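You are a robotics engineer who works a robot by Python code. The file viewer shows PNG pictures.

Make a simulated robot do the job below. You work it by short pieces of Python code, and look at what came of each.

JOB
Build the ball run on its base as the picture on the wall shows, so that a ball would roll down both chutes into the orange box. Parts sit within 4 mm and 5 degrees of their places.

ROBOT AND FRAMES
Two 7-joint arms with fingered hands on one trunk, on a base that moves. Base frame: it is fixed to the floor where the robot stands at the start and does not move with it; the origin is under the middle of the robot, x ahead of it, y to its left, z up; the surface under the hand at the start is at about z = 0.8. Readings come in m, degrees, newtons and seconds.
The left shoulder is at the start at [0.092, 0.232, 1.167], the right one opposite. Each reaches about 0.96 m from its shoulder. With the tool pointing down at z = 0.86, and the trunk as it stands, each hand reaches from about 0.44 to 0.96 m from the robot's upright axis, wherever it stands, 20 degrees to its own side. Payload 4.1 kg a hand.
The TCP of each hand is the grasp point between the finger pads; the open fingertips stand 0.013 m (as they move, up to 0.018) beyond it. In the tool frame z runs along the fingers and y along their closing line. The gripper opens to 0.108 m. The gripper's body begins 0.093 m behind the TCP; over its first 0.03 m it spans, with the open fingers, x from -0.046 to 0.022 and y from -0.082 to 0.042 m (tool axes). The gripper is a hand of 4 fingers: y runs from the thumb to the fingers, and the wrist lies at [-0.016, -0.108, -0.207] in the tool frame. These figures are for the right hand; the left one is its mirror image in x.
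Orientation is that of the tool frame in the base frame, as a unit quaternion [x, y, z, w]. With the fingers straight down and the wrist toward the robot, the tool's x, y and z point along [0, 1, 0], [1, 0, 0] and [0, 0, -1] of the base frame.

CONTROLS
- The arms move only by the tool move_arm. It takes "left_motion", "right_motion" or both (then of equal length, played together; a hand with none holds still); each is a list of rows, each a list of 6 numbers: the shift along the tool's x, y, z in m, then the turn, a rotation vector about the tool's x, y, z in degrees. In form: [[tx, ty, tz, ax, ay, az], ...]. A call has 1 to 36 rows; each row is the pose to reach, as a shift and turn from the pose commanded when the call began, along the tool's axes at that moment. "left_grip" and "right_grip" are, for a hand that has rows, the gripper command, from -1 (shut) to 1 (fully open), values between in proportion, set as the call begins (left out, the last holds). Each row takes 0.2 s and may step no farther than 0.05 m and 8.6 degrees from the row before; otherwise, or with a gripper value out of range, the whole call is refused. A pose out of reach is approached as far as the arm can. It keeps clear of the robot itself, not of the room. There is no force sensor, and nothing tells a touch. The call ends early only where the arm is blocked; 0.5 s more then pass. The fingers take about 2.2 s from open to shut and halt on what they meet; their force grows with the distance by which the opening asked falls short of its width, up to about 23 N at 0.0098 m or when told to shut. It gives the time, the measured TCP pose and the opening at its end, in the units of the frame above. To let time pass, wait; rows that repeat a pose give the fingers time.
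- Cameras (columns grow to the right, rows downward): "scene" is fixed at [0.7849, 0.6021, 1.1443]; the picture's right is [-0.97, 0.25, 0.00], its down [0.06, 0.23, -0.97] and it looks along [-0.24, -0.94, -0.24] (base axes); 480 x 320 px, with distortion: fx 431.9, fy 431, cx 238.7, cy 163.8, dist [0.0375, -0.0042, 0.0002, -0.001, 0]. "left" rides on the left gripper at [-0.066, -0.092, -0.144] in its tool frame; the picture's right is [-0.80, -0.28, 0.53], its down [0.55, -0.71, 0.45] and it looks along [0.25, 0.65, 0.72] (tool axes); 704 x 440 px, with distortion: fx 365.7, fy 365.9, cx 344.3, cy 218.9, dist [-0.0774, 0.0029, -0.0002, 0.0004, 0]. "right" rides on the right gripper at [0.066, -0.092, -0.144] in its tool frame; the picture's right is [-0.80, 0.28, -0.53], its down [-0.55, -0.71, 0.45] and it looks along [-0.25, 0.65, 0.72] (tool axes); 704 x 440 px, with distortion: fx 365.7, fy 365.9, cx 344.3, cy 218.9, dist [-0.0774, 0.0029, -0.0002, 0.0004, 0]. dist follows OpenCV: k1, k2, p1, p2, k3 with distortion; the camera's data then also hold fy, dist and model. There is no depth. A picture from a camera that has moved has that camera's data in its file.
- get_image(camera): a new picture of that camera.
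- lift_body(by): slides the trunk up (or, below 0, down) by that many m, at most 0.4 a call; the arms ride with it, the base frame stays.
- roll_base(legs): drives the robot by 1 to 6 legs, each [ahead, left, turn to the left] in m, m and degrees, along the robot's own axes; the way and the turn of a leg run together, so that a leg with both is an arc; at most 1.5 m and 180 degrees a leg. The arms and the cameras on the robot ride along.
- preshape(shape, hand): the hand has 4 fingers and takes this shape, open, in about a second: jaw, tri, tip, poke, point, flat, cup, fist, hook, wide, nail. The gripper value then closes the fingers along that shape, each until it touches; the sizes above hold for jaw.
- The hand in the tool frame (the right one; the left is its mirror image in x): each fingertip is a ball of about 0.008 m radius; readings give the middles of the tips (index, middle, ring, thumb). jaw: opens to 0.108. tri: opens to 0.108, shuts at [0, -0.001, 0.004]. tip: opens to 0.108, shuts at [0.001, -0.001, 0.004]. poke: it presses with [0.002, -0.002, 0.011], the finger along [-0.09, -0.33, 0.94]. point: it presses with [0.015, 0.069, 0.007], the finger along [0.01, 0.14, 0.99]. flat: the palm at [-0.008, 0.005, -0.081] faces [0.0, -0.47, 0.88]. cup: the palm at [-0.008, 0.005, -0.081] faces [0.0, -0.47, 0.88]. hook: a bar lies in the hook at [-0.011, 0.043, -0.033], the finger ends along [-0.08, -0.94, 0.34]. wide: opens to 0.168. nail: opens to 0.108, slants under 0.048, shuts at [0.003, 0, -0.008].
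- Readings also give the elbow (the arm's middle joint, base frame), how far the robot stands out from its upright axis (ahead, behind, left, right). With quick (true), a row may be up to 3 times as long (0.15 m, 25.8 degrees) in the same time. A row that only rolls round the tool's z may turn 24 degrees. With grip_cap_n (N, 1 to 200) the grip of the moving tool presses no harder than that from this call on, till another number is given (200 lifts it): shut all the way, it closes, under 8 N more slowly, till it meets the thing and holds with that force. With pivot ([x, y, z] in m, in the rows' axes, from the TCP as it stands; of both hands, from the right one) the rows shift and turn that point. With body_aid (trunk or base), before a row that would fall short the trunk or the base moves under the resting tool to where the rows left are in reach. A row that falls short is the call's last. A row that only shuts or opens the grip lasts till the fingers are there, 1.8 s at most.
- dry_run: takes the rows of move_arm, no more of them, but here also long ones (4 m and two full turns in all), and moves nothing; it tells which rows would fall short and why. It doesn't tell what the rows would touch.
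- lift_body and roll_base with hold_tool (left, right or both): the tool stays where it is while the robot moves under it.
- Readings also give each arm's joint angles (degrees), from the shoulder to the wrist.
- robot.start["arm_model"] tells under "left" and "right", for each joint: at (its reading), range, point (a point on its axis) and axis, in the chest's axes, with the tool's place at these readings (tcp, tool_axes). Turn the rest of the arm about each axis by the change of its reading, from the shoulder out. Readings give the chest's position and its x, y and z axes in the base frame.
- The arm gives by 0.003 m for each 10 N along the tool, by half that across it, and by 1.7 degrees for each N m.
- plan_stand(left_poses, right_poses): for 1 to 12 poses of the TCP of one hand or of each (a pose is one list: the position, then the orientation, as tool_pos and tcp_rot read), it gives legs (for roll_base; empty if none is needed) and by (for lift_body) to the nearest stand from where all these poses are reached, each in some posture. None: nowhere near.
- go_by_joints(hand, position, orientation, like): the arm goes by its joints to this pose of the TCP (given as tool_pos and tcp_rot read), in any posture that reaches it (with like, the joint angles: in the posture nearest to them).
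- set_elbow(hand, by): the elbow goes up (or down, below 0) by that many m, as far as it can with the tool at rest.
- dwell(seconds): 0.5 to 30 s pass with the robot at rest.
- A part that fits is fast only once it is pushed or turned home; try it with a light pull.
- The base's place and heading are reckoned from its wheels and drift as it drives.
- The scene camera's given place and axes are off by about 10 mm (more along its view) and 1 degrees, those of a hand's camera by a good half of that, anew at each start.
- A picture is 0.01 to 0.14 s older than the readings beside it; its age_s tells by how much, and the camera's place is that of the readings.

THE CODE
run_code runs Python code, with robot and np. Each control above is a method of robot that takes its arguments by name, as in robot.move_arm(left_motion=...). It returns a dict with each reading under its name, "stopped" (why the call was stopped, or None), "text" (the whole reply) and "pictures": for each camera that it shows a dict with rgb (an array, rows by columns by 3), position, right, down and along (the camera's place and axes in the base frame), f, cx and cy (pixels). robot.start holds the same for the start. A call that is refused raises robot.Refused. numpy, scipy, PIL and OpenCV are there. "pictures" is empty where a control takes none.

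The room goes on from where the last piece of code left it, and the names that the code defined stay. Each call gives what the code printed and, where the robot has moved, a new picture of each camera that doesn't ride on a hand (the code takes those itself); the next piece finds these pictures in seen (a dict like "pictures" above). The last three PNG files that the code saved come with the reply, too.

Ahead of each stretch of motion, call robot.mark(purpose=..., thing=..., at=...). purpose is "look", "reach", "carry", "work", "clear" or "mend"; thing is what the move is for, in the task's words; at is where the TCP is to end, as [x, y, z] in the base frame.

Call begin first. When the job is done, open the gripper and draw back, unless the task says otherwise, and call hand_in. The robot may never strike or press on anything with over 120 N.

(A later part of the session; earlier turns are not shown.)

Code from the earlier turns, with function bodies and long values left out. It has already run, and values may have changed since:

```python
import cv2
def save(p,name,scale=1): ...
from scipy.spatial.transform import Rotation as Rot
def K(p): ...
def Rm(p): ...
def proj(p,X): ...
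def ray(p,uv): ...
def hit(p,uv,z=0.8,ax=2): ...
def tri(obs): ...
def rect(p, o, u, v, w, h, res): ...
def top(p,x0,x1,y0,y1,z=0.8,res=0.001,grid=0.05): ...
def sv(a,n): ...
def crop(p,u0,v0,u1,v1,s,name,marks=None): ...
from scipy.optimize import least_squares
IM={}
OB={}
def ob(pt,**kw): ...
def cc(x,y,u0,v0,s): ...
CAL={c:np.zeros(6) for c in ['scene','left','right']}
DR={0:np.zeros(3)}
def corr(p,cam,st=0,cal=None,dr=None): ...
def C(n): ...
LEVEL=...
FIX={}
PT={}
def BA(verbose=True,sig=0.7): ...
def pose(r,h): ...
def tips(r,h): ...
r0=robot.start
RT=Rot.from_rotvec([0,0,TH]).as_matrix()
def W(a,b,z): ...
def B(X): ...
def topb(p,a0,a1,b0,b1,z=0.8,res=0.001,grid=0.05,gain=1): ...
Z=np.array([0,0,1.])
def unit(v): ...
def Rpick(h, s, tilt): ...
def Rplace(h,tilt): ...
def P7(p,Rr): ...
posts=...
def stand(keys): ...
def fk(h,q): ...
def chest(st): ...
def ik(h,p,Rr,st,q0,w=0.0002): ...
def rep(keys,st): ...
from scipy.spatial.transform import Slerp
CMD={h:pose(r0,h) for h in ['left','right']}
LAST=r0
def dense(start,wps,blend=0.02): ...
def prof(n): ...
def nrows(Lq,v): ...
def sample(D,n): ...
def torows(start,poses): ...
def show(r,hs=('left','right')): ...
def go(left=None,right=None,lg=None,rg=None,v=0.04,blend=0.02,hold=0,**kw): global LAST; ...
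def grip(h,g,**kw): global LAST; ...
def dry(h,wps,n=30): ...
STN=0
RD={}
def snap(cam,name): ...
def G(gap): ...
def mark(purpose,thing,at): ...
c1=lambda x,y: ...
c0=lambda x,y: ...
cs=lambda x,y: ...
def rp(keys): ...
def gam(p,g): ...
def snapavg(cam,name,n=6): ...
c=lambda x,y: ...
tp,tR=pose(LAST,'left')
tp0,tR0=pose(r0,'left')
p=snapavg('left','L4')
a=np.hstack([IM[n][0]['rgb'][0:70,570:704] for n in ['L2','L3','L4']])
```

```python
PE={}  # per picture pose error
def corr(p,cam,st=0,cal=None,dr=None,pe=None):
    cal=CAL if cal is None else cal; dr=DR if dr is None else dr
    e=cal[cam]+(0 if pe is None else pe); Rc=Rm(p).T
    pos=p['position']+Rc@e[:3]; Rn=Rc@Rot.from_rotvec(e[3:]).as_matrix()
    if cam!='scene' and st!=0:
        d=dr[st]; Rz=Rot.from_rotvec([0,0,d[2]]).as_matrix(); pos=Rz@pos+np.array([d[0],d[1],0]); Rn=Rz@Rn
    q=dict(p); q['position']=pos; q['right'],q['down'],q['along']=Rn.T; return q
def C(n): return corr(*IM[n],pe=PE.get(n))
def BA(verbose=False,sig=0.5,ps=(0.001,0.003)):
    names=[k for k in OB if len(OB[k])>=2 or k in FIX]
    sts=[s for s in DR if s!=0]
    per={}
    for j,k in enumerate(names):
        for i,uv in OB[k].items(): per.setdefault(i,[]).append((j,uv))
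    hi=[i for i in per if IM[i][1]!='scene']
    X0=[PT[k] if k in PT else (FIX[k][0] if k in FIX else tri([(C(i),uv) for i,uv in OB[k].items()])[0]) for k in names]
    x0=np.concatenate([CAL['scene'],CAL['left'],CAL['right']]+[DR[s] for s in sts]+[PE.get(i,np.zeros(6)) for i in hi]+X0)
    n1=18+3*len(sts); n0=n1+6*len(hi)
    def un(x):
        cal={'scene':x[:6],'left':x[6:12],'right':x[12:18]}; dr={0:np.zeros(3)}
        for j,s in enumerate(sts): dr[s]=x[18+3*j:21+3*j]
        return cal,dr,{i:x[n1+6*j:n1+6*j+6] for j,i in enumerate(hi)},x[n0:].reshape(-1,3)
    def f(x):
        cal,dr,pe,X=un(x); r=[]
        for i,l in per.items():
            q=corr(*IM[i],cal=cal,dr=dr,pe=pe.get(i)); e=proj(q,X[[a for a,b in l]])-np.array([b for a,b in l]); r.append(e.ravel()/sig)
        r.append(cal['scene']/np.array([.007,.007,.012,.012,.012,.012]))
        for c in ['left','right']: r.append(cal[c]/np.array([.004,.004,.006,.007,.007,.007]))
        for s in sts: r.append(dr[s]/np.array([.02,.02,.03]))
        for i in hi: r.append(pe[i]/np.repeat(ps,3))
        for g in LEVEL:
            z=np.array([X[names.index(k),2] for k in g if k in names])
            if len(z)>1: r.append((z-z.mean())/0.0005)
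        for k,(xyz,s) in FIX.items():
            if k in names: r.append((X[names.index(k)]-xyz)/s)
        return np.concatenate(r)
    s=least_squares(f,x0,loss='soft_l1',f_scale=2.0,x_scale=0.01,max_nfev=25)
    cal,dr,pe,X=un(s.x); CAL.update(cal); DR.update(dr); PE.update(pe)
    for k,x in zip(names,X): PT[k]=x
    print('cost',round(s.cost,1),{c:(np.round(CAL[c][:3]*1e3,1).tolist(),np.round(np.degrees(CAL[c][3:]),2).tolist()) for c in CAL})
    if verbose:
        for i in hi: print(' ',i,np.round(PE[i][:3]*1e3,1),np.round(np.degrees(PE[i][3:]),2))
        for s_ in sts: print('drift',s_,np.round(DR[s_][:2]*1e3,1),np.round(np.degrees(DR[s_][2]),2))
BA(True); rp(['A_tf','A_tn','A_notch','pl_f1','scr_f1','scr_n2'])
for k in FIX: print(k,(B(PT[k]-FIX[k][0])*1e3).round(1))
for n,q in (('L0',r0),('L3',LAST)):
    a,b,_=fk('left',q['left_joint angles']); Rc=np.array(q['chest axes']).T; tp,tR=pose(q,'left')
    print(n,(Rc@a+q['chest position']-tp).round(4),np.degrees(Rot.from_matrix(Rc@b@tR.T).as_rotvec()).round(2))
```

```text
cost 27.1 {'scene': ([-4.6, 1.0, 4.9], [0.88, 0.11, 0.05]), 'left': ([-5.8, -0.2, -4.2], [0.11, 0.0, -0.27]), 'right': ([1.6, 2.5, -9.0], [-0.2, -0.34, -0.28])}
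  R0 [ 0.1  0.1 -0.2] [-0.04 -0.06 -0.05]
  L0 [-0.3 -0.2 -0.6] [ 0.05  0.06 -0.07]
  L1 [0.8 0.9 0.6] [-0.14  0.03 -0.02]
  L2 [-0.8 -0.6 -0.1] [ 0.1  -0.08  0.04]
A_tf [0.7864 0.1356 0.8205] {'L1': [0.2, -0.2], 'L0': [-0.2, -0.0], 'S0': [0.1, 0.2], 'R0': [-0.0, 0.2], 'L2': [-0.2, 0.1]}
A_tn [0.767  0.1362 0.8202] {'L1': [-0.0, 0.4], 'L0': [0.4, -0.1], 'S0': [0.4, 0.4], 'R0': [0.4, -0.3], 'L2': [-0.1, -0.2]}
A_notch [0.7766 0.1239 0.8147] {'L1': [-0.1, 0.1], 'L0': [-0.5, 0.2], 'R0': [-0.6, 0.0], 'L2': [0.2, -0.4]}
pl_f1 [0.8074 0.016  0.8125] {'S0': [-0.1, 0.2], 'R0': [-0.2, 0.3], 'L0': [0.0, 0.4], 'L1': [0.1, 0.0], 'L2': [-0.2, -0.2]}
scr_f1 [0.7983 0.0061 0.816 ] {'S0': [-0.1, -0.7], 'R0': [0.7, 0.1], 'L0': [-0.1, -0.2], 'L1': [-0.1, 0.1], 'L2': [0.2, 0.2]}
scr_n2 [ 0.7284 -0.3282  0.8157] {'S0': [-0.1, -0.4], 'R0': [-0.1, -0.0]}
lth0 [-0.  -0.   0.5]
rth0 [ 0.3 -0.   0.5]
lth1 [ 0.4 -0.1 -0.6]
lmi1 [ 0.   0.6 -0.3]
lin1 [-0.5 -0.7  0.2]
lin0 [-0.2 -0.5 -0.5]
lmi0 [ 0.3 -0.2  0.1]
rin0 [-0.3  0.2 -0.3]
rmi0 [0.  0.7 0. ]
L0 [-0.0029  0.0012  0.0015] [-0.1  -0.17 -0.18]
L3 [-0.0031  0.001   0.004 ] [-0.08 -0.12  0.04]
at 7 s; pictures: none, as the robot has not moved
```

```python
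from scipy.ndimage import map_coordinates, gaussian_filter
from scipy.spatial import ConvexHull
def gray(p): return gaussian_filter(p['rgb'].astype(float).mean(2),0.5)
def find_edges(p,g,segs,rng,step=2.5,thr=6):
    out=[]
    for j,(P0,P1,sgn) in enumerate(segs):
        a,b=proj(p,[P0,P1]); Ln=np.linalg.norm(b-a)
        if Ln<4 or Ln>3000: continue
        for t in np.linspace(0,1,int(Ln/step)+2)[1:-1]:
            if min(t,1-t)*Ln<1.5: continue
            X=P0+(P1-P0)*t; u,u2=proj(p,[X,X+(P1-P0)*1e-3]); d=unit(u2-u); n=np.array([d[1],-d[0]])
            if not(rng<u[0]<g.shape[1]-rng-1 and rng<u[1]<g.shape[0]-rng-1): continue
            if 'mask' in p and p['mask'][int(u[1]),int(u[0])]: continue
            o=np.arange(-rng-1,rng+1.01,0.25)
            v=np.mean([map_coordinates(g,[u[1]+o*n[1]+k*d[1],u[0]+o*n[0]+k*d[0]],order=1,mode='nearest') for k in(-1,0,1)],0)
            gr=v[8:]-v[:-8]; oo=o[4:-4]; gr=gr*sgn if sgn else np.abs(gr)
            i=np.argmax(gr)
            if gr[i]<thr or i in(0,len(gr)-1): continue
            lo=i; hi=i
            while lo>0 and gr[lo-1]>0.6*gr[i]: lo-=1
            while hi<len(gr)-1 and gr[hi+1]>0.6*gr[i]: hi+=1
            w=gr[lo:hi+1]-0.6*gr[i]; off=(w*oo[lo:hi+1]).sum()/w.sum()
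            out.append((j,t,u+off*n,n))
    return out
def edgefit(x0,model,views,prior=None,rngs=(4,3,2,2),xs=0.001,sig=0.5):
    # model(x,p,ref) -> segments; ref fixes the choice of edges
    x=np.array(x0,float); gs=[gray(p) for p in views]
    for rng in rngs:
        ref=x.copy(); E=[find_edges(p,g,model(x,p,ref),rng) for p,g in zip(views,gs)]
        def f(x,det=False):
            r=[]
            for p,e in zip(views,E):
                if not e: r.append(np.zeros(0)); continue
                sg=model(x,p,ref); X=np.array([sg[j][0]+(sg[j][1]-sg[j][0])*t for j,t,_,_ in e])
                r.append(((proj(p,X)-np.array([q[2] for q in e]))*np.array([q[3] for q in e])).sum(1)/sig)
            if det: return r
            if prior: r.append(prior(x))
            return np.concatenate(r)
        s=least_squares(f,x,loss='cauchy',f_scale=1.0,x_scale=xs); x=s.x
    print('edges',[(len(q),round(float(np.median(np.abs(q))*sig),2) if len(q) else None) for q in f(x,True)])
    return x,E
def hullsegs(p,V,Vref,sgn):
    uv=proj(p,Vref); h=ConvexHull(uv).vertices
    return [(V[h[i]],V[h[(i+1)%len(h)]],sgn) for i in range(len(h))]
def draw(p,segs,box,s,name=None,g=1.5,pts=None):
    u0,v0,u1,v1=box; q=gam(p,g); im=cv2.resize(q['rgb'][v0:v1,u0:u1],None,fx=s,fy=s,interpolation=cv2.INTER_CUBIC)
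    for sg in segs:
        uv=proj(p,sg[0]+np.linspace(0,1,8)[:,None]*(sg[1]-sg[0]))
        if np.abs(uv).max()>5000: continue
        cv2.polylines(im,[((uv-[u0,v0]+.5)*s*16).astype(np.int32)],False,(255,0,255) if len(sg)<4 else sg[3],1,cv2.LINE_AA,4)
    if pts is not None:
        for u in pts: cv2.circle(im,(int((u[0]-u0+.5)*s),int((u[1]-v0+.5)*s)),1,(0,255,255),-1)
    if name: sv(im,name)
    return im
ZP=0.8125
def sockV(a,b,yaw,w,h,z0=None):
    z0=ZP if z0 is None else z0; Rz=Rot.from_rotvec([0,0,yaw]).as_matrix()
    return np.array([W(a,b,z0)+RT@Rz@np.array([i*w/2,j*w/2,k*h]) for k in(0,1) for i,j in((-1,-1),(-1,1),(1,1),(1,-1))])
def smodel(x,p,ref):
    sg=[]
    for i in p.get('which',range(4)): sg+=hullsegs(p,sockV(x[0]+(x[3+i]-x[3])*-x[7],x[3+i],x[7],x[1],x[2]),sockV(ref[0],ref[3+i],ref[7],ref[1],ref[2]),1)
    return sg
PE['R1']=PE['R0']
vR,vS,vL1,vL2=C('R0'),C('S0'),C('L1'),C('L2'); vS['which']=[0,1]; vL1['which']=[0]; vL2['which']=[0]
xs_,E=edgefit([0.763,0.033,0.025,-0.019,-0.129,-0.193,-0.303,0],smodel,[vR,vS],rngs=(4,3,2,2))
print(xs_.round(4))
draw(vR,smodel(xs_,vR,xs_),(150,90,340,310),5,'a.png',pts=[e[2] for e in E[0]])
draw(vS,smodel(xs_,C('S0'),xs_),(155,165,220,230),12,'b.png',pts=[e[2] for e in E[1]])
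draw(vL1,smodel(xs_,vL1,xs_),(620,80,704,190),6,'c.png')
```

```text
edges [(158, 0.07), (39, 0.17)]
[ 0.7634  0.0323  0.0245 -0.0195 -0.1289 -0.1936 -0.3039  0.0011]
at 7 s; pictures: a.png, b.png, c.png
```

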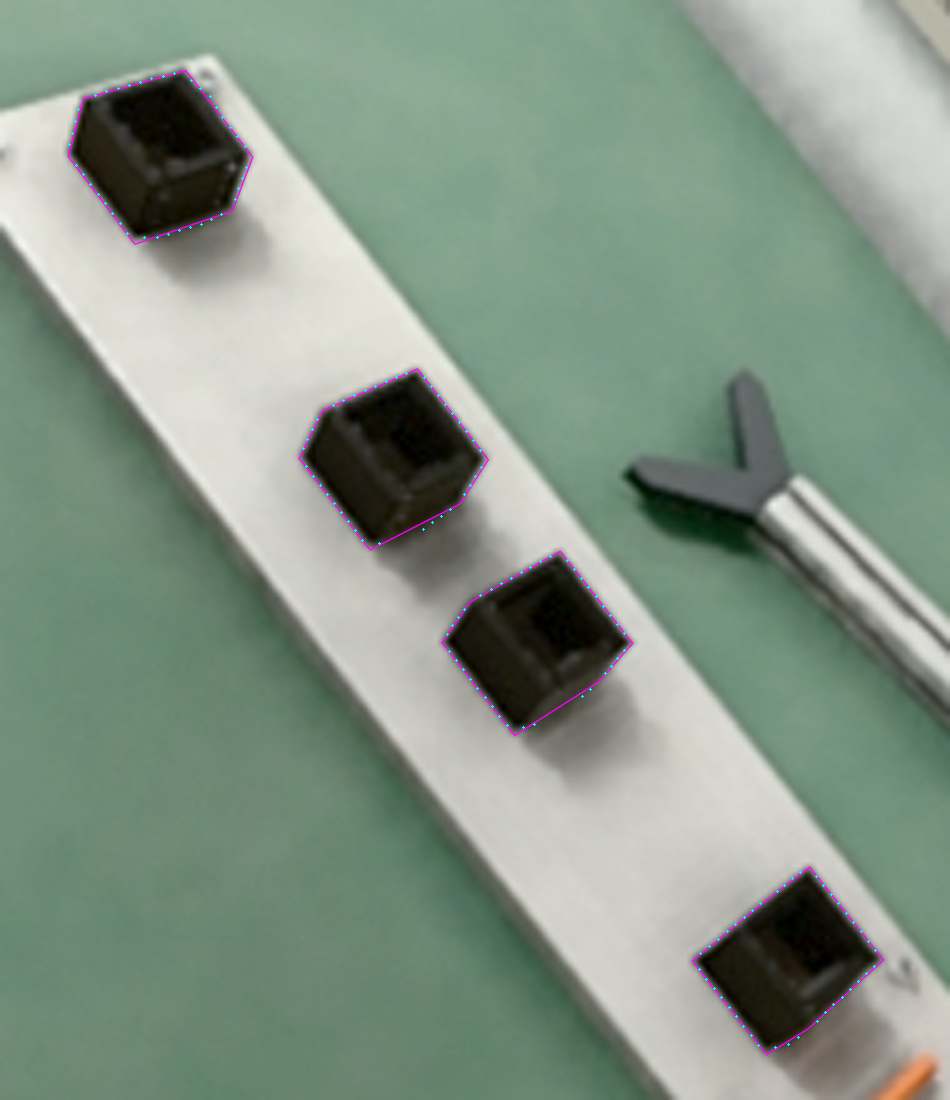

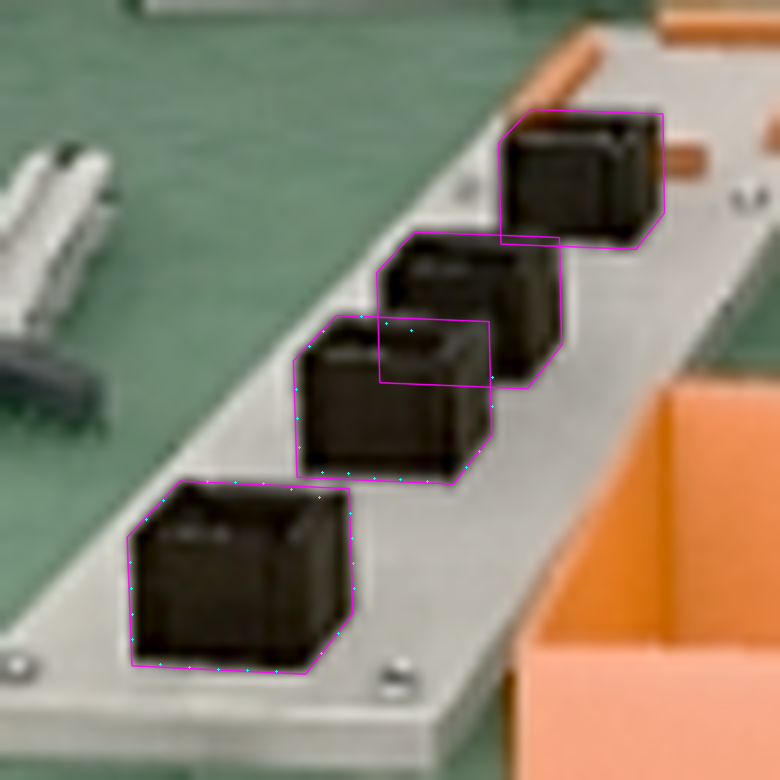

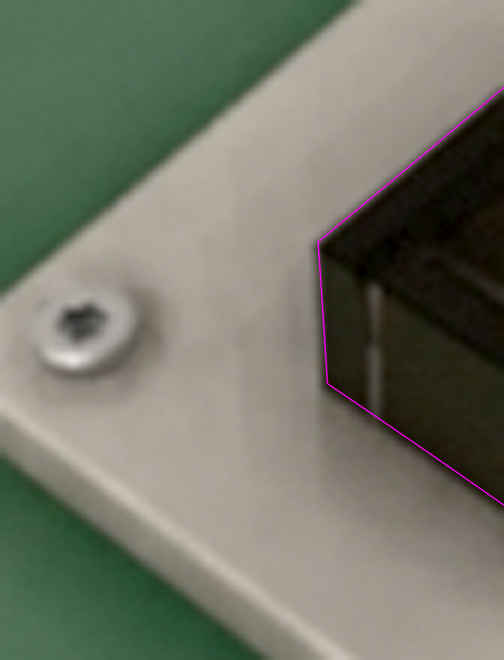

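```python
SA=0.7634; SB={'A':-0.0195,'B':-0.1289,'C':-0.1936,'D':-0.3039}; SW,SH=0.0323,0.0245
sock={k:W(SA,SB[k],ZP) for k in SB}
o=(PT['A_tf']+PT['A_tn'])/2; s=unit(posts['A'][1]-posts['A'][0]); wv=np.cross(Z,s)
for q in [(118,888),(210,655),(263,611),(289,645),(227,917),(540,972),(569,1020),(510,1055),(185,1035)]:
    X=hit(C('L1'),c1(*q),PT['A_notch'][2])-o; print(round(X@s*1e3,1),round(X@wv*1e3,1))
```

```text
2.0 12.0
29.4 31.9
38.4 32.5
38.4 26.2
12.0 0.4
38.7 -25.8
38.1 -31.9
30.5 -31.8
-0.5 -9.4
at 7 s; pictures: none, as the robot has not moved
```

```python
LEN={'A':0.165,'B':0.139,'C':0.112,'D':0.088}
SAD=[(0,.010),(.030,.032),(.0385,.032),(.0385,.026),(.012,0),(.0385,-.026),(.0385,-.032),(.030,-.032),(0,-.010)]
# post frame: x = saddle width, y = saddle normal, z = foot->saddle
def postsegs(o,Rp,Lk,p,oref=None,Rref=None,l0=0.0,l1=None,saddle=True,groove=True):
    oref=o if oref is None else oref; Rref=Rp if Rref is None else Rref
    c=Rref.T@(p['position']-oref); T=lambda *v:o+Rp@np.array(v); h=0.010; sg=[]; l1=Lk if l1 is None else l1
    vx={1:c[0]>h,-1:c[0]<-h}; vy={1:c[1]>h,-1:c[1]<-h}
    for i in(1,-1):
        for j in(1,-1):
            if vx[i] or vy[j]: sg.append((T(i*h,j*h,l0),T(i*h,j*h,l1),0))
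    if l0==0:
        for i in(1,-1):
            if vx[i]: sg.append((T(i*h,-h,0),T(i*h,h,0),0))
            if vy[i]: sg.append((T(-h,i*h,0),T(h,i*h,0),0))
    if saddle:
        j=1 if c[1]>0 else -1
        sg.append((T(-h,j*h,Lk),T(h,j*h,Lk),0))
        for (l,w),(l2,w2) in zip(SAD[:-1],SAD[1:]): sg.append((T(w,j*.004,Lk+l),T(w2,j*.004,Lk+l2),0))
    return sg
def apply6(o,Rp,x): return o+x[:3],Rot.from_rotvec(x[3:6]).as_matrix()@Rp
def lying(f,t): s=unit(t-f); return f,np.array([np.cross(Z,s),Z,s]).T
def polymask(p,polys):
    m=np.zeros(p['rgb'].shape[:2],np.uint8)
    for q in polys: cv2.fillPoly(m,[np.array(q,np.int32)],1)
    return m>0
MASKL=[[(0,190),(210,110),(260,125),(335,175),(370,230),(381,262),(345,283),(328,297),(345,318),(372,314),(390,335),(384,362),(330,378),(278,392),(254,360),(180,320),(130,400),(80,440),(0,440)]]
PE['L4']=PE['L2']; v=C('L4'); v['mask']=polymask(v,MASKL)
o0,R0_=lying(W(.7825,.301,.8105),W(.7705,.136,.8105))
def ptfit(o0,R0_,obs,prior=(.01,.05)):
    def f(x):
        o,Rp=apply6(o0,R0_,x); return np.concatenate([(proj(p,o+Rp@np.array(m))[0]-uv)/0.7 for p,m,uv in obs]+[x/np.repeat(prior,3)])
    s=least_squares(f,np.zeros(6),x_scale=0.01); print('pt res',(s.fun[:-6]*0.7).round(1)); return apply6(o0,R0_,s.x)
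Lk=LEN['A']
o1,R1=ptfit(o0,R0_,[(v,(0.032,.004,Lk+.0385),(452.3,170)),(v,(0,.004,Lk+.012),(435.7,252)),(v,(-0.032,.004,Lk+.0385),(526.5,280)),(v,(0.01,.01,Lk),(401.3,247)),(v,(-0.01,.01,Lk),(418,281.5)),(v,(0.01,.01,0),(206.5,385)),(v,(-0.01,.01,0),(207.5,414.5))])
def fitpost(o1,R1,Lk,views,rngs=(3,2,2),prior=(.003,.03)):
    def m(x,p,ref): return postsegs(*apply6(o1,R1,x),Lk,p,*apply6(o1,R1,ref),**p.get('kw',{}))
    x,E=edgefit(np.zeros(6),m,views,prior=lambda x:x/np.repeat(prior,3),rngs=rngs)
    return apply6(o1,R1,x)+(E,)
o2,R2,E=fitpost(o1,R1,Lk,[v])
for o,Rp in((o1,R1),(o2,R2)): print(B(o).round(4),B(o+Rp[:,2]*Lk).round(4),B(Rp.T).round(3).tolist())
draw(v,postsegs(o2,R2,Lk,v),(190,150,550,430),4,'a.png',pts=[e[2] for e in E[0]])
```

```text
pt res [-0.1  0.5  0.5  0.5  0.3 -0.1 -0.3 -0.8 -0.6 -0.1 -0.3 -0.9  0.5  0.8]
edges [(235, 0.31)]
[0.7826 0.3017 0.8114] [0.7712 0.1371 0.808 ] [[0.997, -0.069, 0.019], [-0.02, -0.02, 1.0], [-0.069, -0.997, -0.021]]
[0.7839 0.3032 0.8092] [0.7729 0.1386 0.8057] [[0.996, -0.068, 0.053], [-0.055, -0.017, 0.998], [-0.067, -0.998, -0.021]]
at 7 s; pictures: a.png
```

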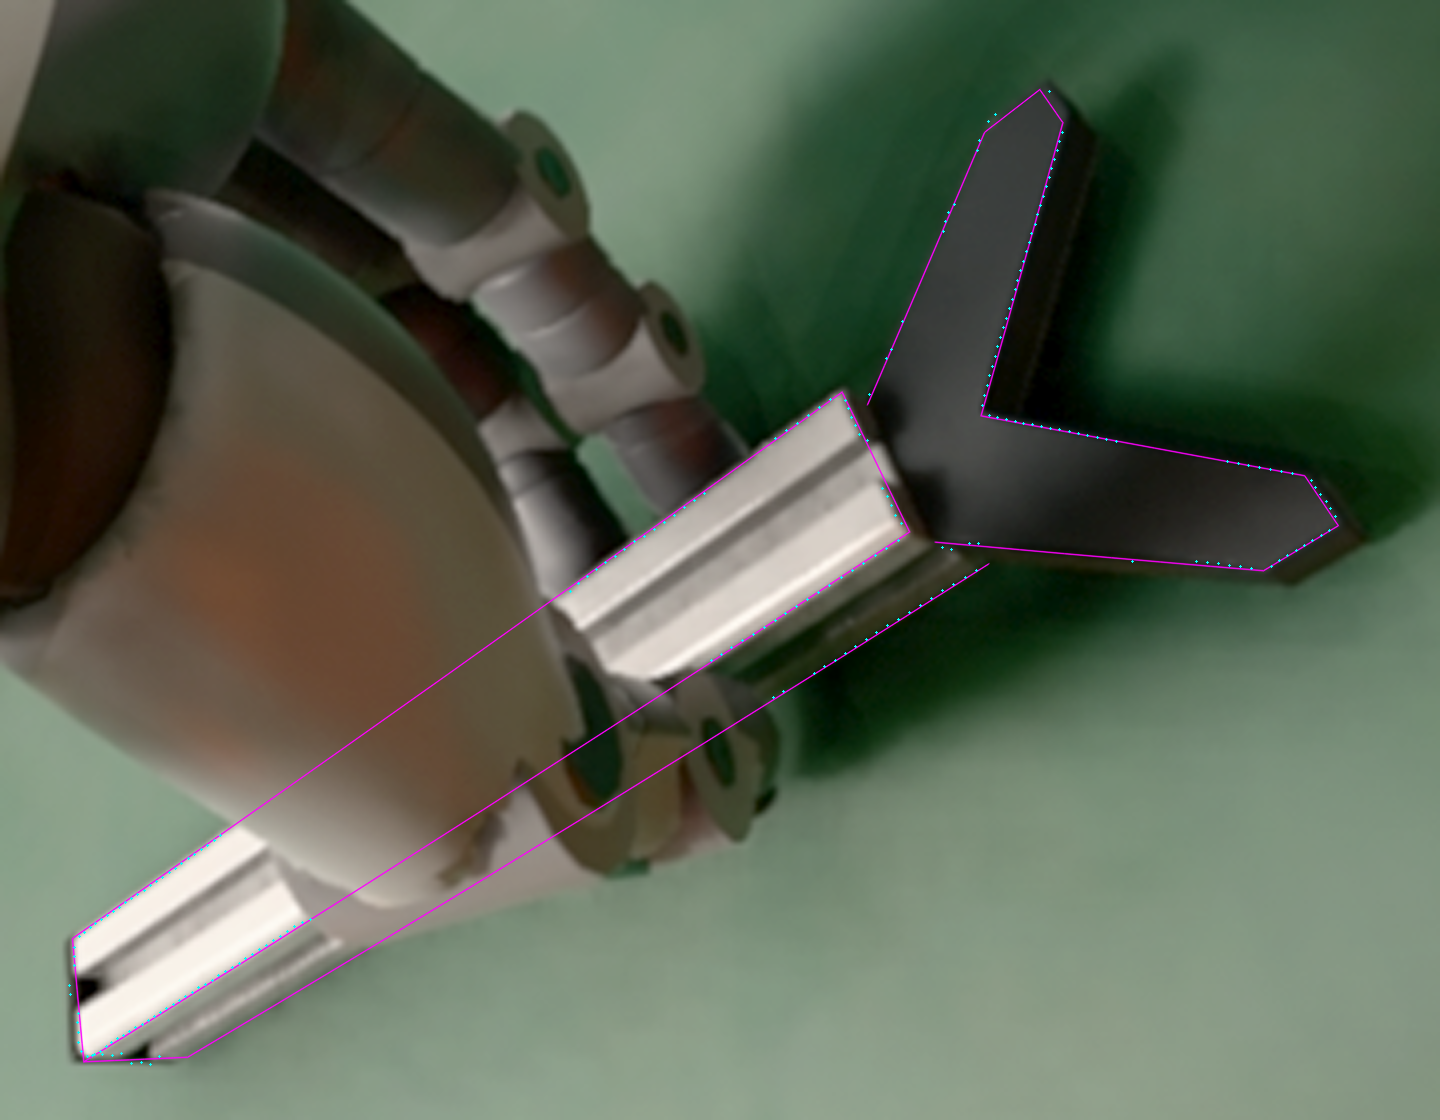

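```python
def inhand(h,o,Rp,tp=None):
    tp,tR=CMD[h] if tp is None else tp; return tR.T@(o-tp),tR.T@Rp
def toolfor(IH,o,Rp):
    tR=Rp@IH[1].T; return o-tR@IH[0],tR
def objat(IH,tp): return tp[0]+tp[1]@IH[0],tp[1]@IH[1]
oA,RpA=lying(W(.7826,.3015,.8108),W(.7712,.137,.8108))
IH=inhand('left',oA,RpA,(pose(LAST,'left')[0],CMD['left'][1])); print(IH[0].round(4))
RUP={'left':RT.copy(),'right':RT@np.diag([-1.,-1,1])}
hov=toolfor(IH,sock['A']+(SH+0.012)*Z,RUP['left'])
def rmix(Ra,Rb,u): return Slerp([0,1],Rot.from_matrix([Ra,Rb]))(u).as_matrix()
p0,Ra=CMD['left']
wps=[(p0+0.05*Z,Ra),(W(.772,.10,.975),rmix(Ra,hov[1],.5)),(hov[0]+0.018*Z+RT[:,1]*0.01,rmix(Ra,hov[1],.95)),hov]
for tp in sample(dense(CMD['left'],wps),18): print(B(tp[0]).round(3),B(objat(IH,tp)[0]).round(3))
dry('left',wps)
```

```text
[0.1279 0.0002 0.0312]
[0.779 0.17  0.825] [0.784 0.301 0.816]
[0.779 0.17  0.846] [0.784 0.301 0.837]
[0.778 0.165 0.873] [0.783 0.296 0.857]
[0.777 0.156 0.889] [0.782 0.284 0.86 ]
[0.776 0.146 0.904] [0.78  0.271 0.861]
[0.776 0.136 0.919] [0.778 0.255 0.863]
[0.775 0.126 0.935] [0.777 0.238 0.865]
[0.774 0.117 0.95 ] [0.775 0.22  0.868]
[0.773 0.107 0.964] [0.773 0.201 0.872]
[0.772 0.094 0.975] [0.772 0.178 0.873]
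[0.771 0.079 0.98 ] [0.77  0.151 0.869]
[0.77  0.063 0.983] [0.769 0.123 0.866]
[0.77  0.048 0.987] [0.768 0.093 0.864]
[0.769 0.032 0.991] [0.766 0.064 0.863]
[0.768 0.016 0.994] [0.765 0.034 0.864]
[0.768 0.001 0.993] [0.764 0.004 0.861]
[ 0.768 -0.008  0.984] [ 0.764 -0.014  0.853]
[ 0.768 -0.011  0.98 ] [ 0.763 -0.02   0.849]
every row is in reach
left fingertips at the last pose, as now bent (base frame): [[0.711, -0.315, 0.99], [0.712, -0.312, 0.97], [0.72, -0.243, 0.965], [0.68, -0.299, 0.98]]
at 7 s; pictures: scene
```

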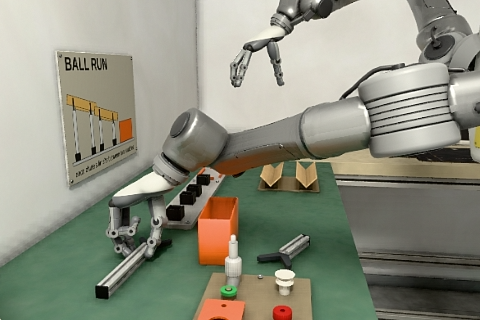

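```python
mark('carry','longest post',hov[0]-(SH+0.012)*Z)
r=go(left=wps,v=0.033); print(r['left_fingertips'])
vl=snapavg('left','L5',3); vr=snapavg('right','R2',3); vs=snapavg('scene','S3',3)
oP,RP=objat(IH,CMD['left'])
def ssegs(p,k): V=sockV(SA,SB[k],0.001,SW,SH); return [s+((0,255,255),) for s in hullsegs(p,V,V,1)]
draw(vl,postsegs(oP,RP,Lk,vl)+ssegs(vl,'A'),(100,100,600,440),3,'a.png',g=1.2)
PE['R2']=PE['R0']; vr=C('R2')
draw(vr,postsegs(oP,RP,Lk,vr)+ssegs(vr,'A'),(130,0,290,150),7,'b.png',g=1.2)
draw(vs,postsegs(oP,RP,Lk,vs)+ssegs(vs,'A'),(120,100,240,240),7,'c.png',g=1.2)
```

```text
t 12.4 stopped: None
left at [ 0.7653 -0.0103  0.9811] err mm [-2.2  0.7  0.8] deg [ 0.22  0.01 -0.15] gap 0.0119 q [66.4, 4.7, -46.2, 62.7, 94.0, -27.8, 44.0] elb [0.34 0.33 1.  ]
[[-0.011, 0.0099, 0.0039], [0.0106, 0.0108, 0.0038], [0.0267, -0.0045, -0.0706], [0.0008, -0.0187, 0.0028]]
at 12 s; pictures: scene, a.png, b.png, c.png
```

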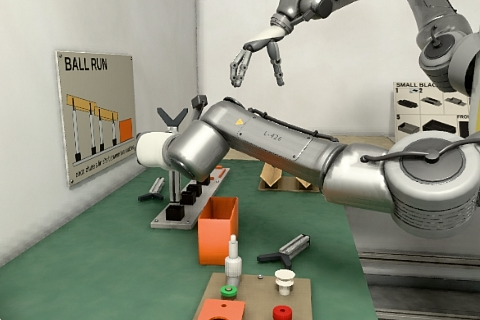

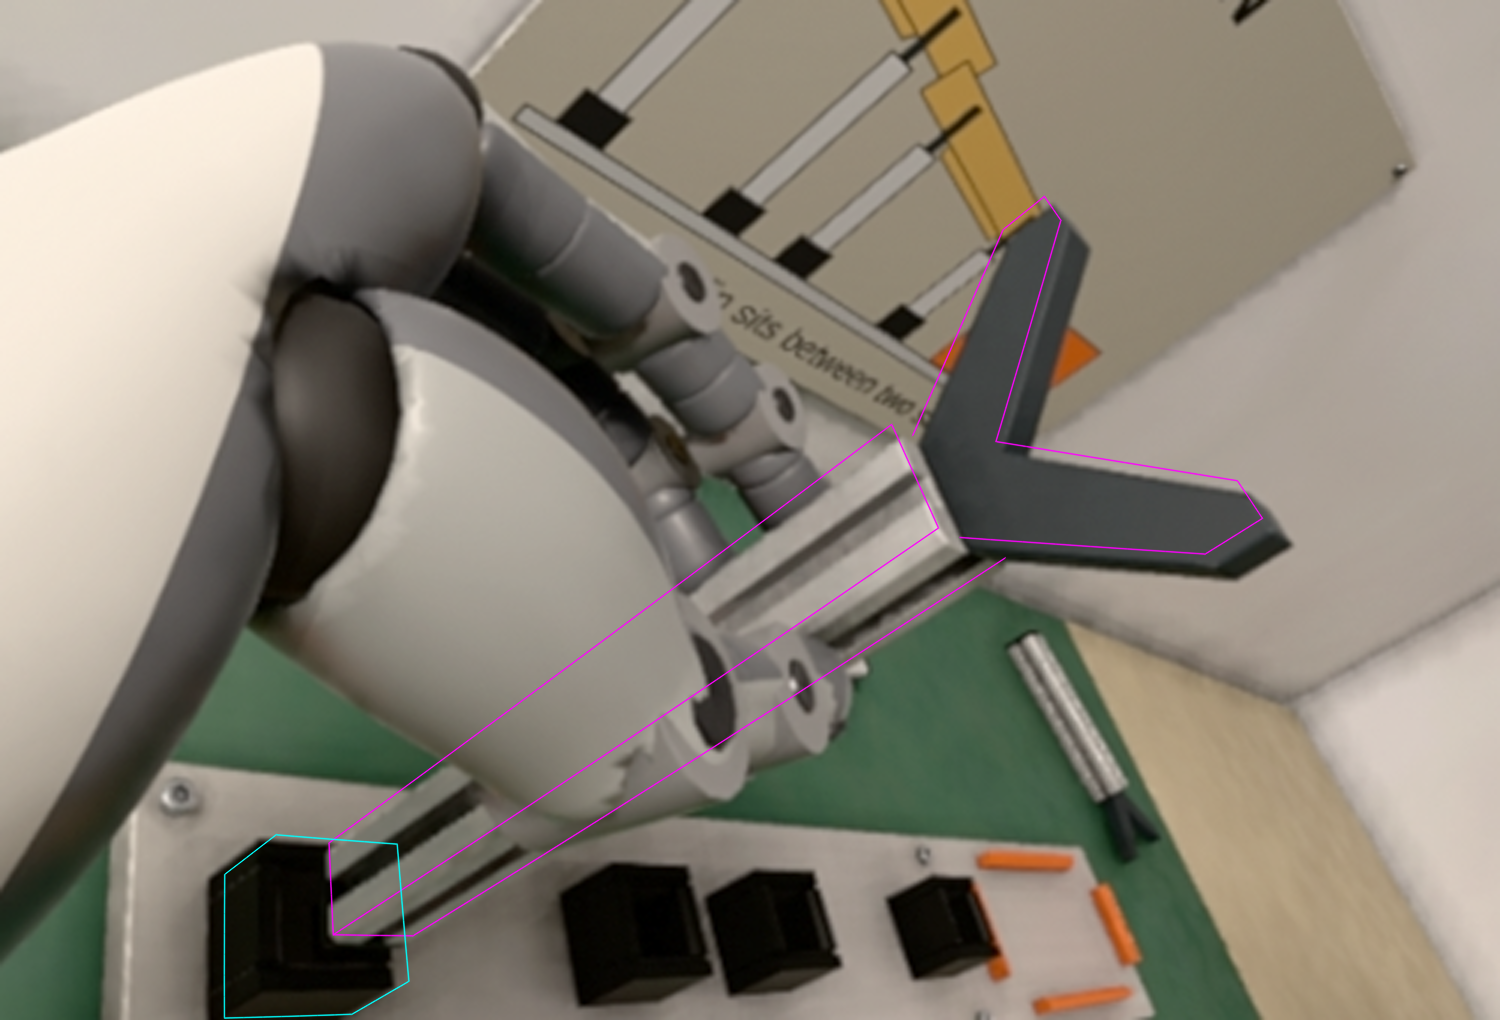

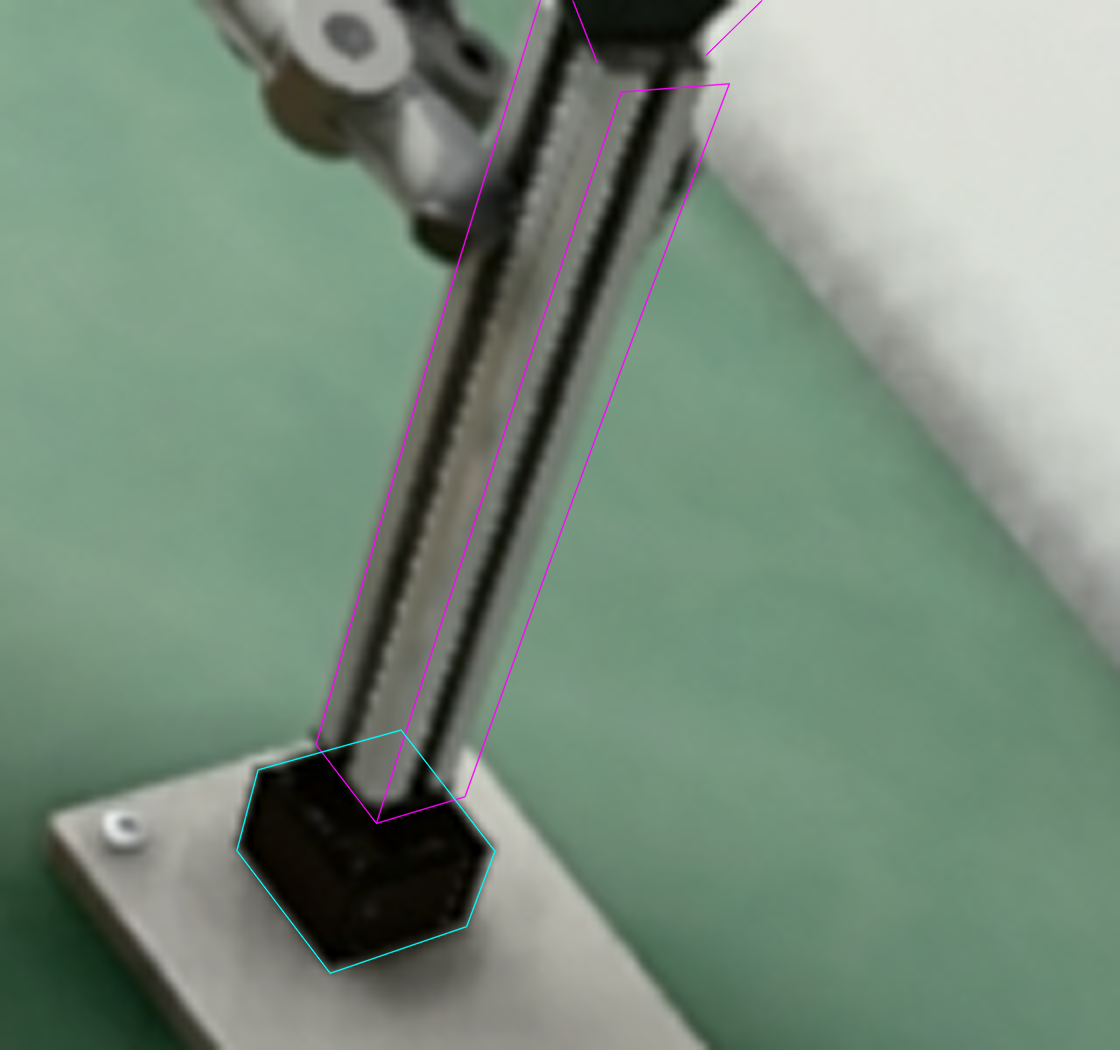

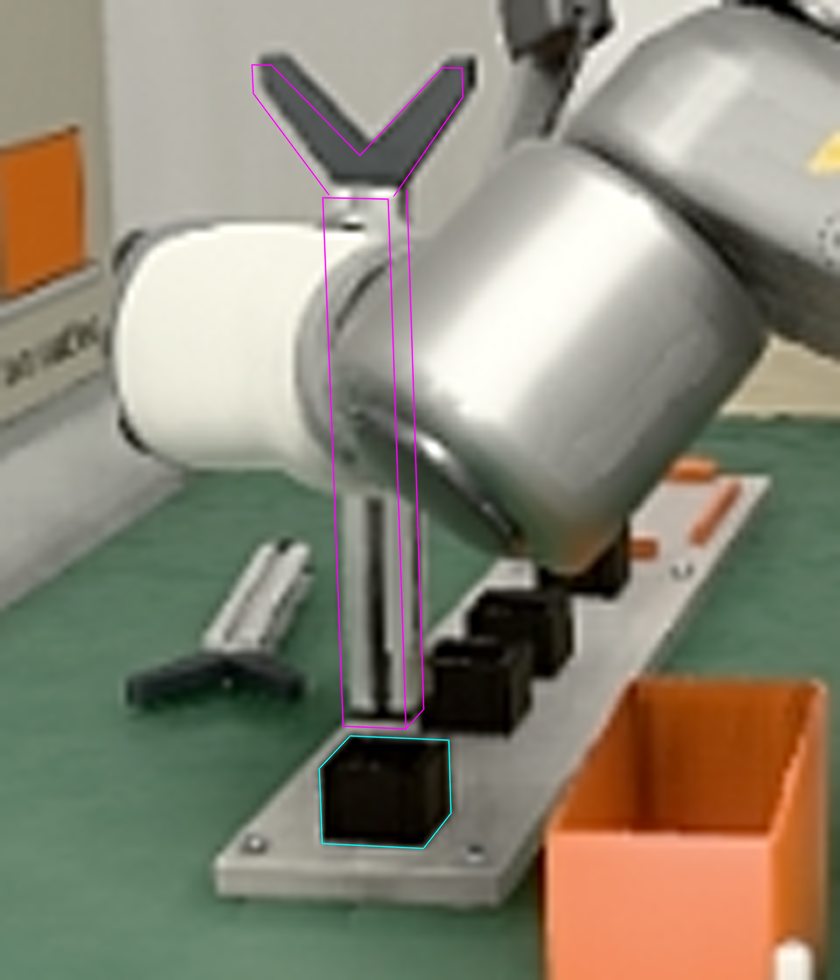

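```python
c=lambda x,y:cc(x,y,100,100,3)
ob('scr_f1',L5=c(179,794)); ob('scr_f2',L5=c(923,853)); ob('po_tr',L5=c(1400,170)); ob('scr_n2',L5=c(983,1017))
BA(True); rp(['scr_f1','scr_f2','scr_n2','po_tr','pl_f1'])
PE['R2']=PE['R0']; PE['L4']=PE['L2']
def refit_sockets():
    global SA,SB,SW,SH,ZP,SYAW,sock
    ZP=np.mean([PT[k][2] for k in ['pl_f1','pl_n1','pl_n2']])
    vR,vS=C('R0'),C('S0'); vS['which']=[0,1]
    x,E=edgefit([SA,SW,SH]+[SB[k] for k in 'ABCD']+[0],smodel,[vR,vS],rngs=(3,2,2))
    SA,SW,SH=x[:3]; SB=dict(zip('ABCD',x[3:7])); SYAW=x[7]; print('sockets',x.round(4),round(ZP,4))
    sock={k:W(SA-(SB[k]-SB['A'])*SYAW,SB[k],ZP) for k in SB}
refit_sockets()
def sV(k): q=B(sock[k]); return sockV(q[0],q[1],SYAW,SW,SH)
def ssegs(p,k): V=sV(k); return [s+((0,255,255),) for s in hullsegs(p,V,V,1)]
def register(v,keys,prior=(.002,.005),rngs=(5,3,2,2)):
    # moves the camera so that the sockets fit
    c0=v['position']
    def m(x,p,ref):
        sg=[]
        for k in keys:
            T=lambda x:(sV(k)-c0)@Rot.from_rotvec(x[3:]).as_matrix().T+c0+x[:3]
            sg+=hullsegs(p,T(x),T(ref),1)
        return sg
    x,E=edgefit(np.zeros(6),m,[v],prior=lambda x:x/np.repeat(prior,3)*3,rngs=rngs)
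    Ri=Rot.from_rotvec(x[3:]).as_matrix().T; q=dict(v); q['position']=c0-Ri@x[:3]
    for k in('right','down','along'): q[k]=Ri@v[k]
    print('register',(B(x[:3])*1e3).round(1),np.degrees(B(x[3:])).round(2)); return q
vl=C('L5'); vl['mask']=polymask(vl,MASKL+[[(205,378),(260,350),(280,385),(240,415),(205,415)]]); vl=register(vl,'ABCD')
vl['mask']=polymask(vl,MASKL)
vr=C('R2'); vs=C('S3')
cr=lambda x,y:cc(x,y,130,0,7); c_s=lambda x,y:cc(x,y,120,100,7)
o1,R1=ptfit(oP,RP,[(vl,(0.032,.004,Lk+.0385),c(1055,202)),(vl,(-0.032,-.004,Lk+.0385),c(1293,545)),(vl,(0,.004,Lk+.012),c(1003,453)),(vl,(-0.01,.01,0),c(327,943)),(vs,(0.032,.004,Lk+.0385),c_s(260,56)),(vs,(-0.032,-.004,Lk+.0385),c_s(476,57)),(vs,(0.01,.01,0),c_s(343,720)),(vs,(-0.01,.01,0),c_s(407,722)),(vr,(0.01,-.01,Lk),cr(710,62))])
vs['mask']=polymask(vs,[[(130,131),(240,131),(240,171),(130,171)]])
vr['mask']=polymask(vr,[[(170,0),(205,10),(206,38),(185,40)]])
o2,R2,E=fitpost(o1,R1,Lk,[vl,vr,vs])
def prep(o,Rp,k):
    Rb=RT.T@Rp; print('foot-socket mm',(B(o-sock[k])*1e3).round(1),'lean a,b deg',np.degrees(Rb[:2,2]).round(2),'yaw',round(np.degrees(np.arctan(Rb[1,0]/Rb[0,0])),2))
prep(o1,R1,'A'); prep(o2,R2,'A')
draw(vl,postsegs(o2,R2,Lk,vl)+sum([ssegs(vl,k) for k in 'ABCD'],[]),(140,140,560,440),3,'a.png',g=1.2,pts=[e[2] for e in E[0]])
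draw(vr,postsegs(o2,R2,Lk,vr)+ssegs(vr,'A'),(130,0,290,150),7,'b.png',g=1.2,pts=[e[2] for e in E[1]])
draw(vs,postsegs(o2,R2,Lk,vs)+ssegs(vs,'A'),(140,100,210,230),8,'c.png',g=1.2,pts=[e[2] for e in E[2]])
```

```text
cost 30.9 {'scene': ([-3.2, 1.4, 6.3], [0.87, 0.01, 0.05]), 'left': ([-5.7, -1.0, -3.4], [-0.01, 0.25, -0.37]), 'right': ([1.9, 2.7, -7.6], [-0.17, -0.36, -0.36])}
  R0 [ 0.1  0.2 -0.2] [-0.03 -0.06 -0.06]
  L0 [-0.8 -0.1 -0.4] [ 0.03 -0.06 -0.04]
  L1 [0.5 1.1 0.6] [-0.16 -0.01 -0.01]
  L2 [-0.9 -0.3 -0.2] [ 0.09 -0.1   0.07]
  L5 [ 0.8 -0.7 -0.1] [ 0.03  0.25 -0.08]
scr_f1 [0.7985 0.0056 0.8154] {'S0': [-0.0, -0.7], 'R0': [0.7, 0.2], 'L0': [-0.1, -0.1], 'L1': [-0.1, 0.2], 'L2': [0.2, 0.3], 'L5': [0.0, -0.2]}
scr_f2 [ 0.799  -0.3277  0.8149] {'S0': [-0.0, -0.4], 'R0': [0.1, -0.1], 'L5': [0.1, 0.1]}
scr_n2 [ 0.7297 -0.3282  0.8149] {'S0': [-0.2, -0.3], 'R0': [0.0, -0.1], 'L5': [0.2, 0.1]}
po_tr [ 1.0119 -0.4431  1.161 ] {'S0': [0.2, -0.0], 'R0': [-0.0, 0.1], 'L5': [-0.1, -0.1]}
pl_f1 [0.8076 0.0157 0.812 ] {'S0': [-0.1, 0.1], 'R0': [-0.1, 0.3], 'L0': [-0.0, 0.5], 'L1': [0.1, 0.0], 'L2': [-0.2, -0.2]}
edges [(158, 0.07), (39, 0.17)]
sockets [ 0.7637  0.0323  0.0245 -0.0198 -0.129  -0.1937 -0.3038  0.0033] 0.8119
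edges [(207, 0.1)]
register [-0.7  1.1  2.9] [ 0.09  0.05 -0.13]
pt res [ 0.5 -0.6  0.5  0.8 -0.9 -1.  -0.1  0.1  0.   0.3 -0.   0.7  0.7 -0.2
  0.4  0.2  0.3  1. ]
edges [(227, 0.29), (70, 0.93), (60, 0.3)]
foot-socket mm [-1.5 -2.1 38.1] lean a,b deg [-0.49  1.23] yaw -3.32
foot-socket mm [-1.1 -2.  38.8] lean a,b deg [-0.74  1.15] yaw 1.2
at 12 s; pictures: a.png, b.png, c.png
```

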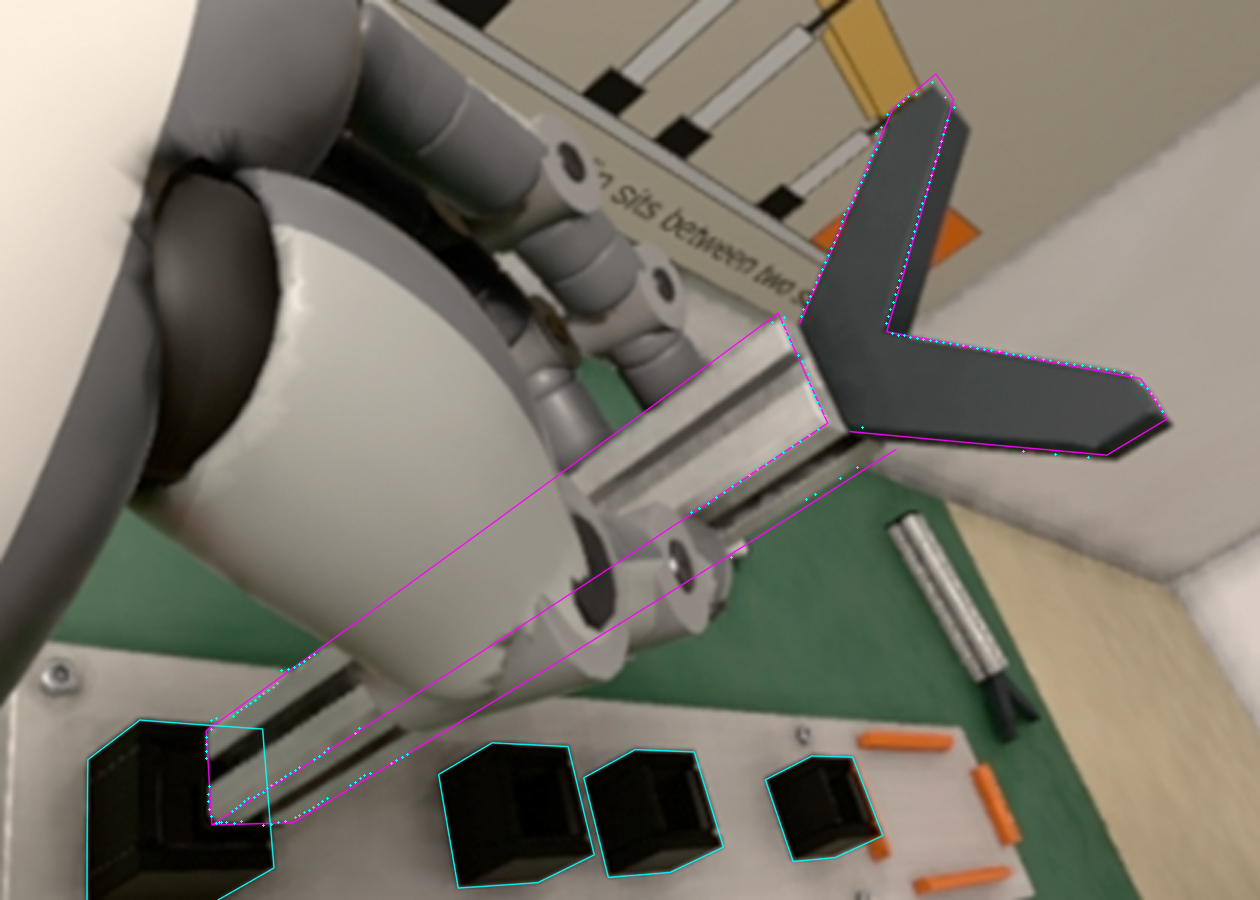

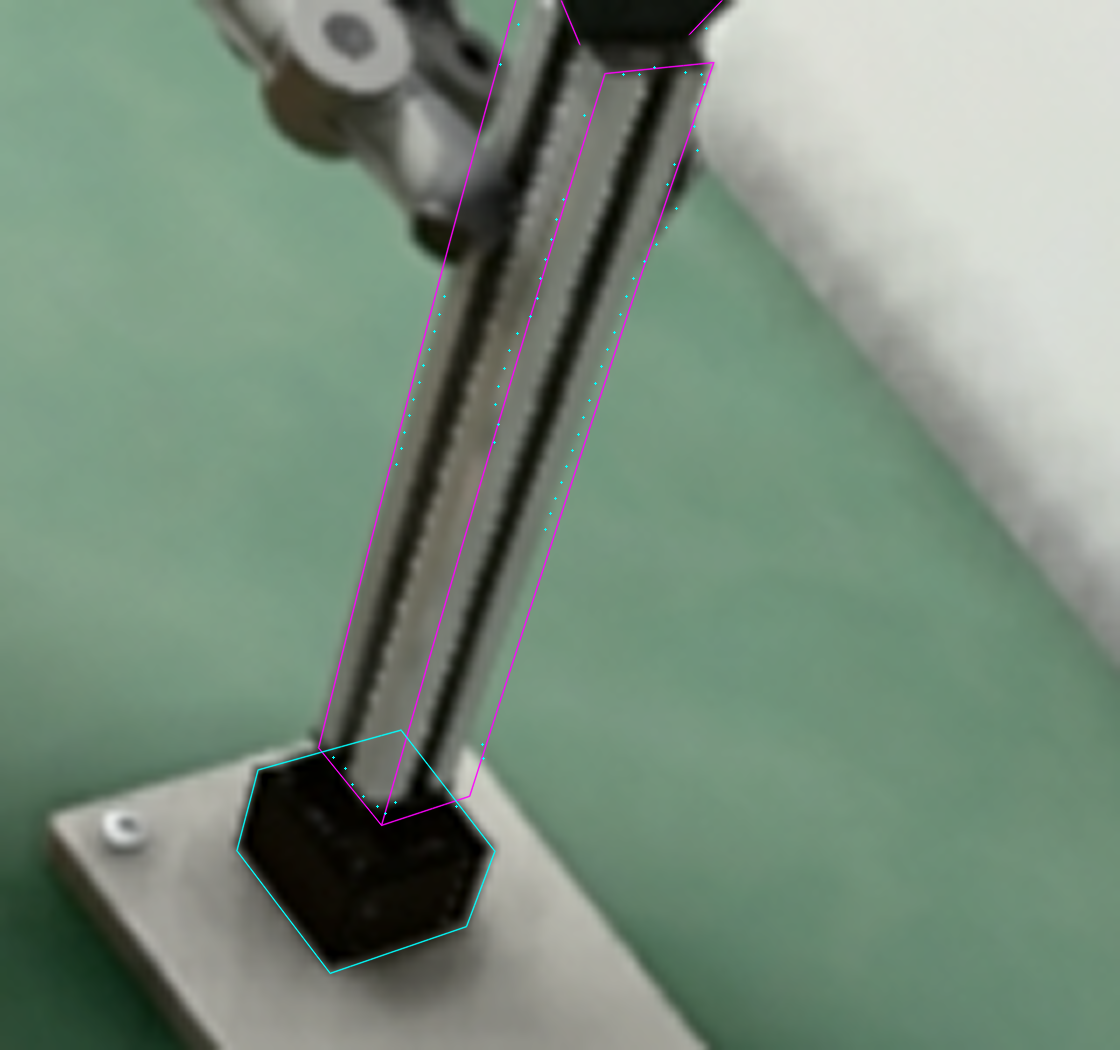

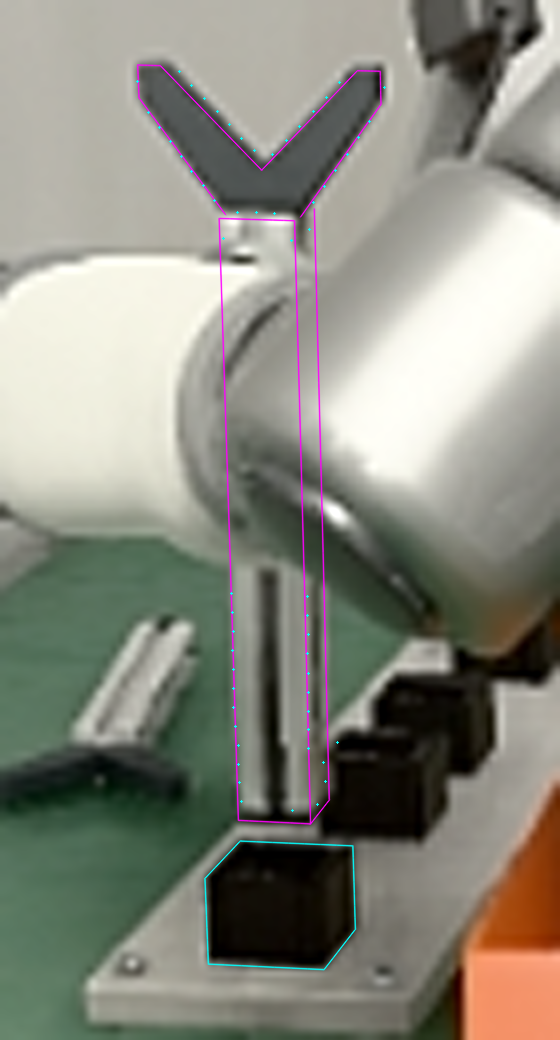

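```python
def postpose(k,h,off,lean,yaw=0):
    Rr=Rot.from_rotvec(RT@np.radians([-lean[1],lean[0],yaw])).as_matrix()@RUP[h]
    return sock[k]+RT@(np.array(off)*1e-3),Rr
IH=inhand('left',*postpose('A','left',(-1.2,-1.7,38.0),(-0.6,1.1)))
tp=toolfor(IH,sock['A']+(SH+0.003)*Z,RUP['left'])
r=go(left=[tp],v=0.008); print(r['left_fingertips'])
def look3(n,k,h,other=None):
    vo=snapavg(h,h[0].upper()+n,3); vs=snapavg('scene','S'+n,3)
    return vo,vs
vl,vs=look3('6','A','left'); snapavg('right','R6',3); PE['R6']=PE['R0']; vr=C('R6')
vl['mask']=polymask(vl,MASKL+[[(195,375),(260,350),(280,385),(240,420),(195,420)]]); vl=register(vl,'ABCD',prior=(.003,.005),rngs=(6,4,2,2))
oP,RP=objat(IH,CMD['left'])
draw(vl,postsegs(oP,RP,Lk,vl)+sum([ssegs(vl,k) for k in 'ABCD'],[]),(140,340,300,440),8,'a.png',g=2)
draw(vr,postsegs(oP,RP,Lk,vr)+ssegs(vr,'A'),(150,60,220,145),12,'b.png',g=2)
draw(vs,postsegs(oP,RP,Lk,vs)+ssegs(vs,'A'),(150,165,200,230),14,'c.png',g=1.5)
```

```text
t 13.5 stopped: None
left at [ 0.7679 -0.0117  0.9717] err mm [-2.2  0.1  1.8] deg [-0.18 -0.28 -0.09] gap 0.0117 q [66.4, 3.8, -46.1, 61.0, 94.3, -28.3, 42.3] elb [0.34 0.32 1.  ]
[[-0.0087, 0.0107, 0.0044], [0.0106, 0.0108, 0.0038], [0.0267, -0.0045, -0.0706], [0.0008, -0.0187, 0.0028]]
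edges [(207, 0.12)]
register [0.1 2.2 3.1] [ 0.25  0.09 -0.02]
at 13 s; pictures: scene, a.png, b.png, c.png
```

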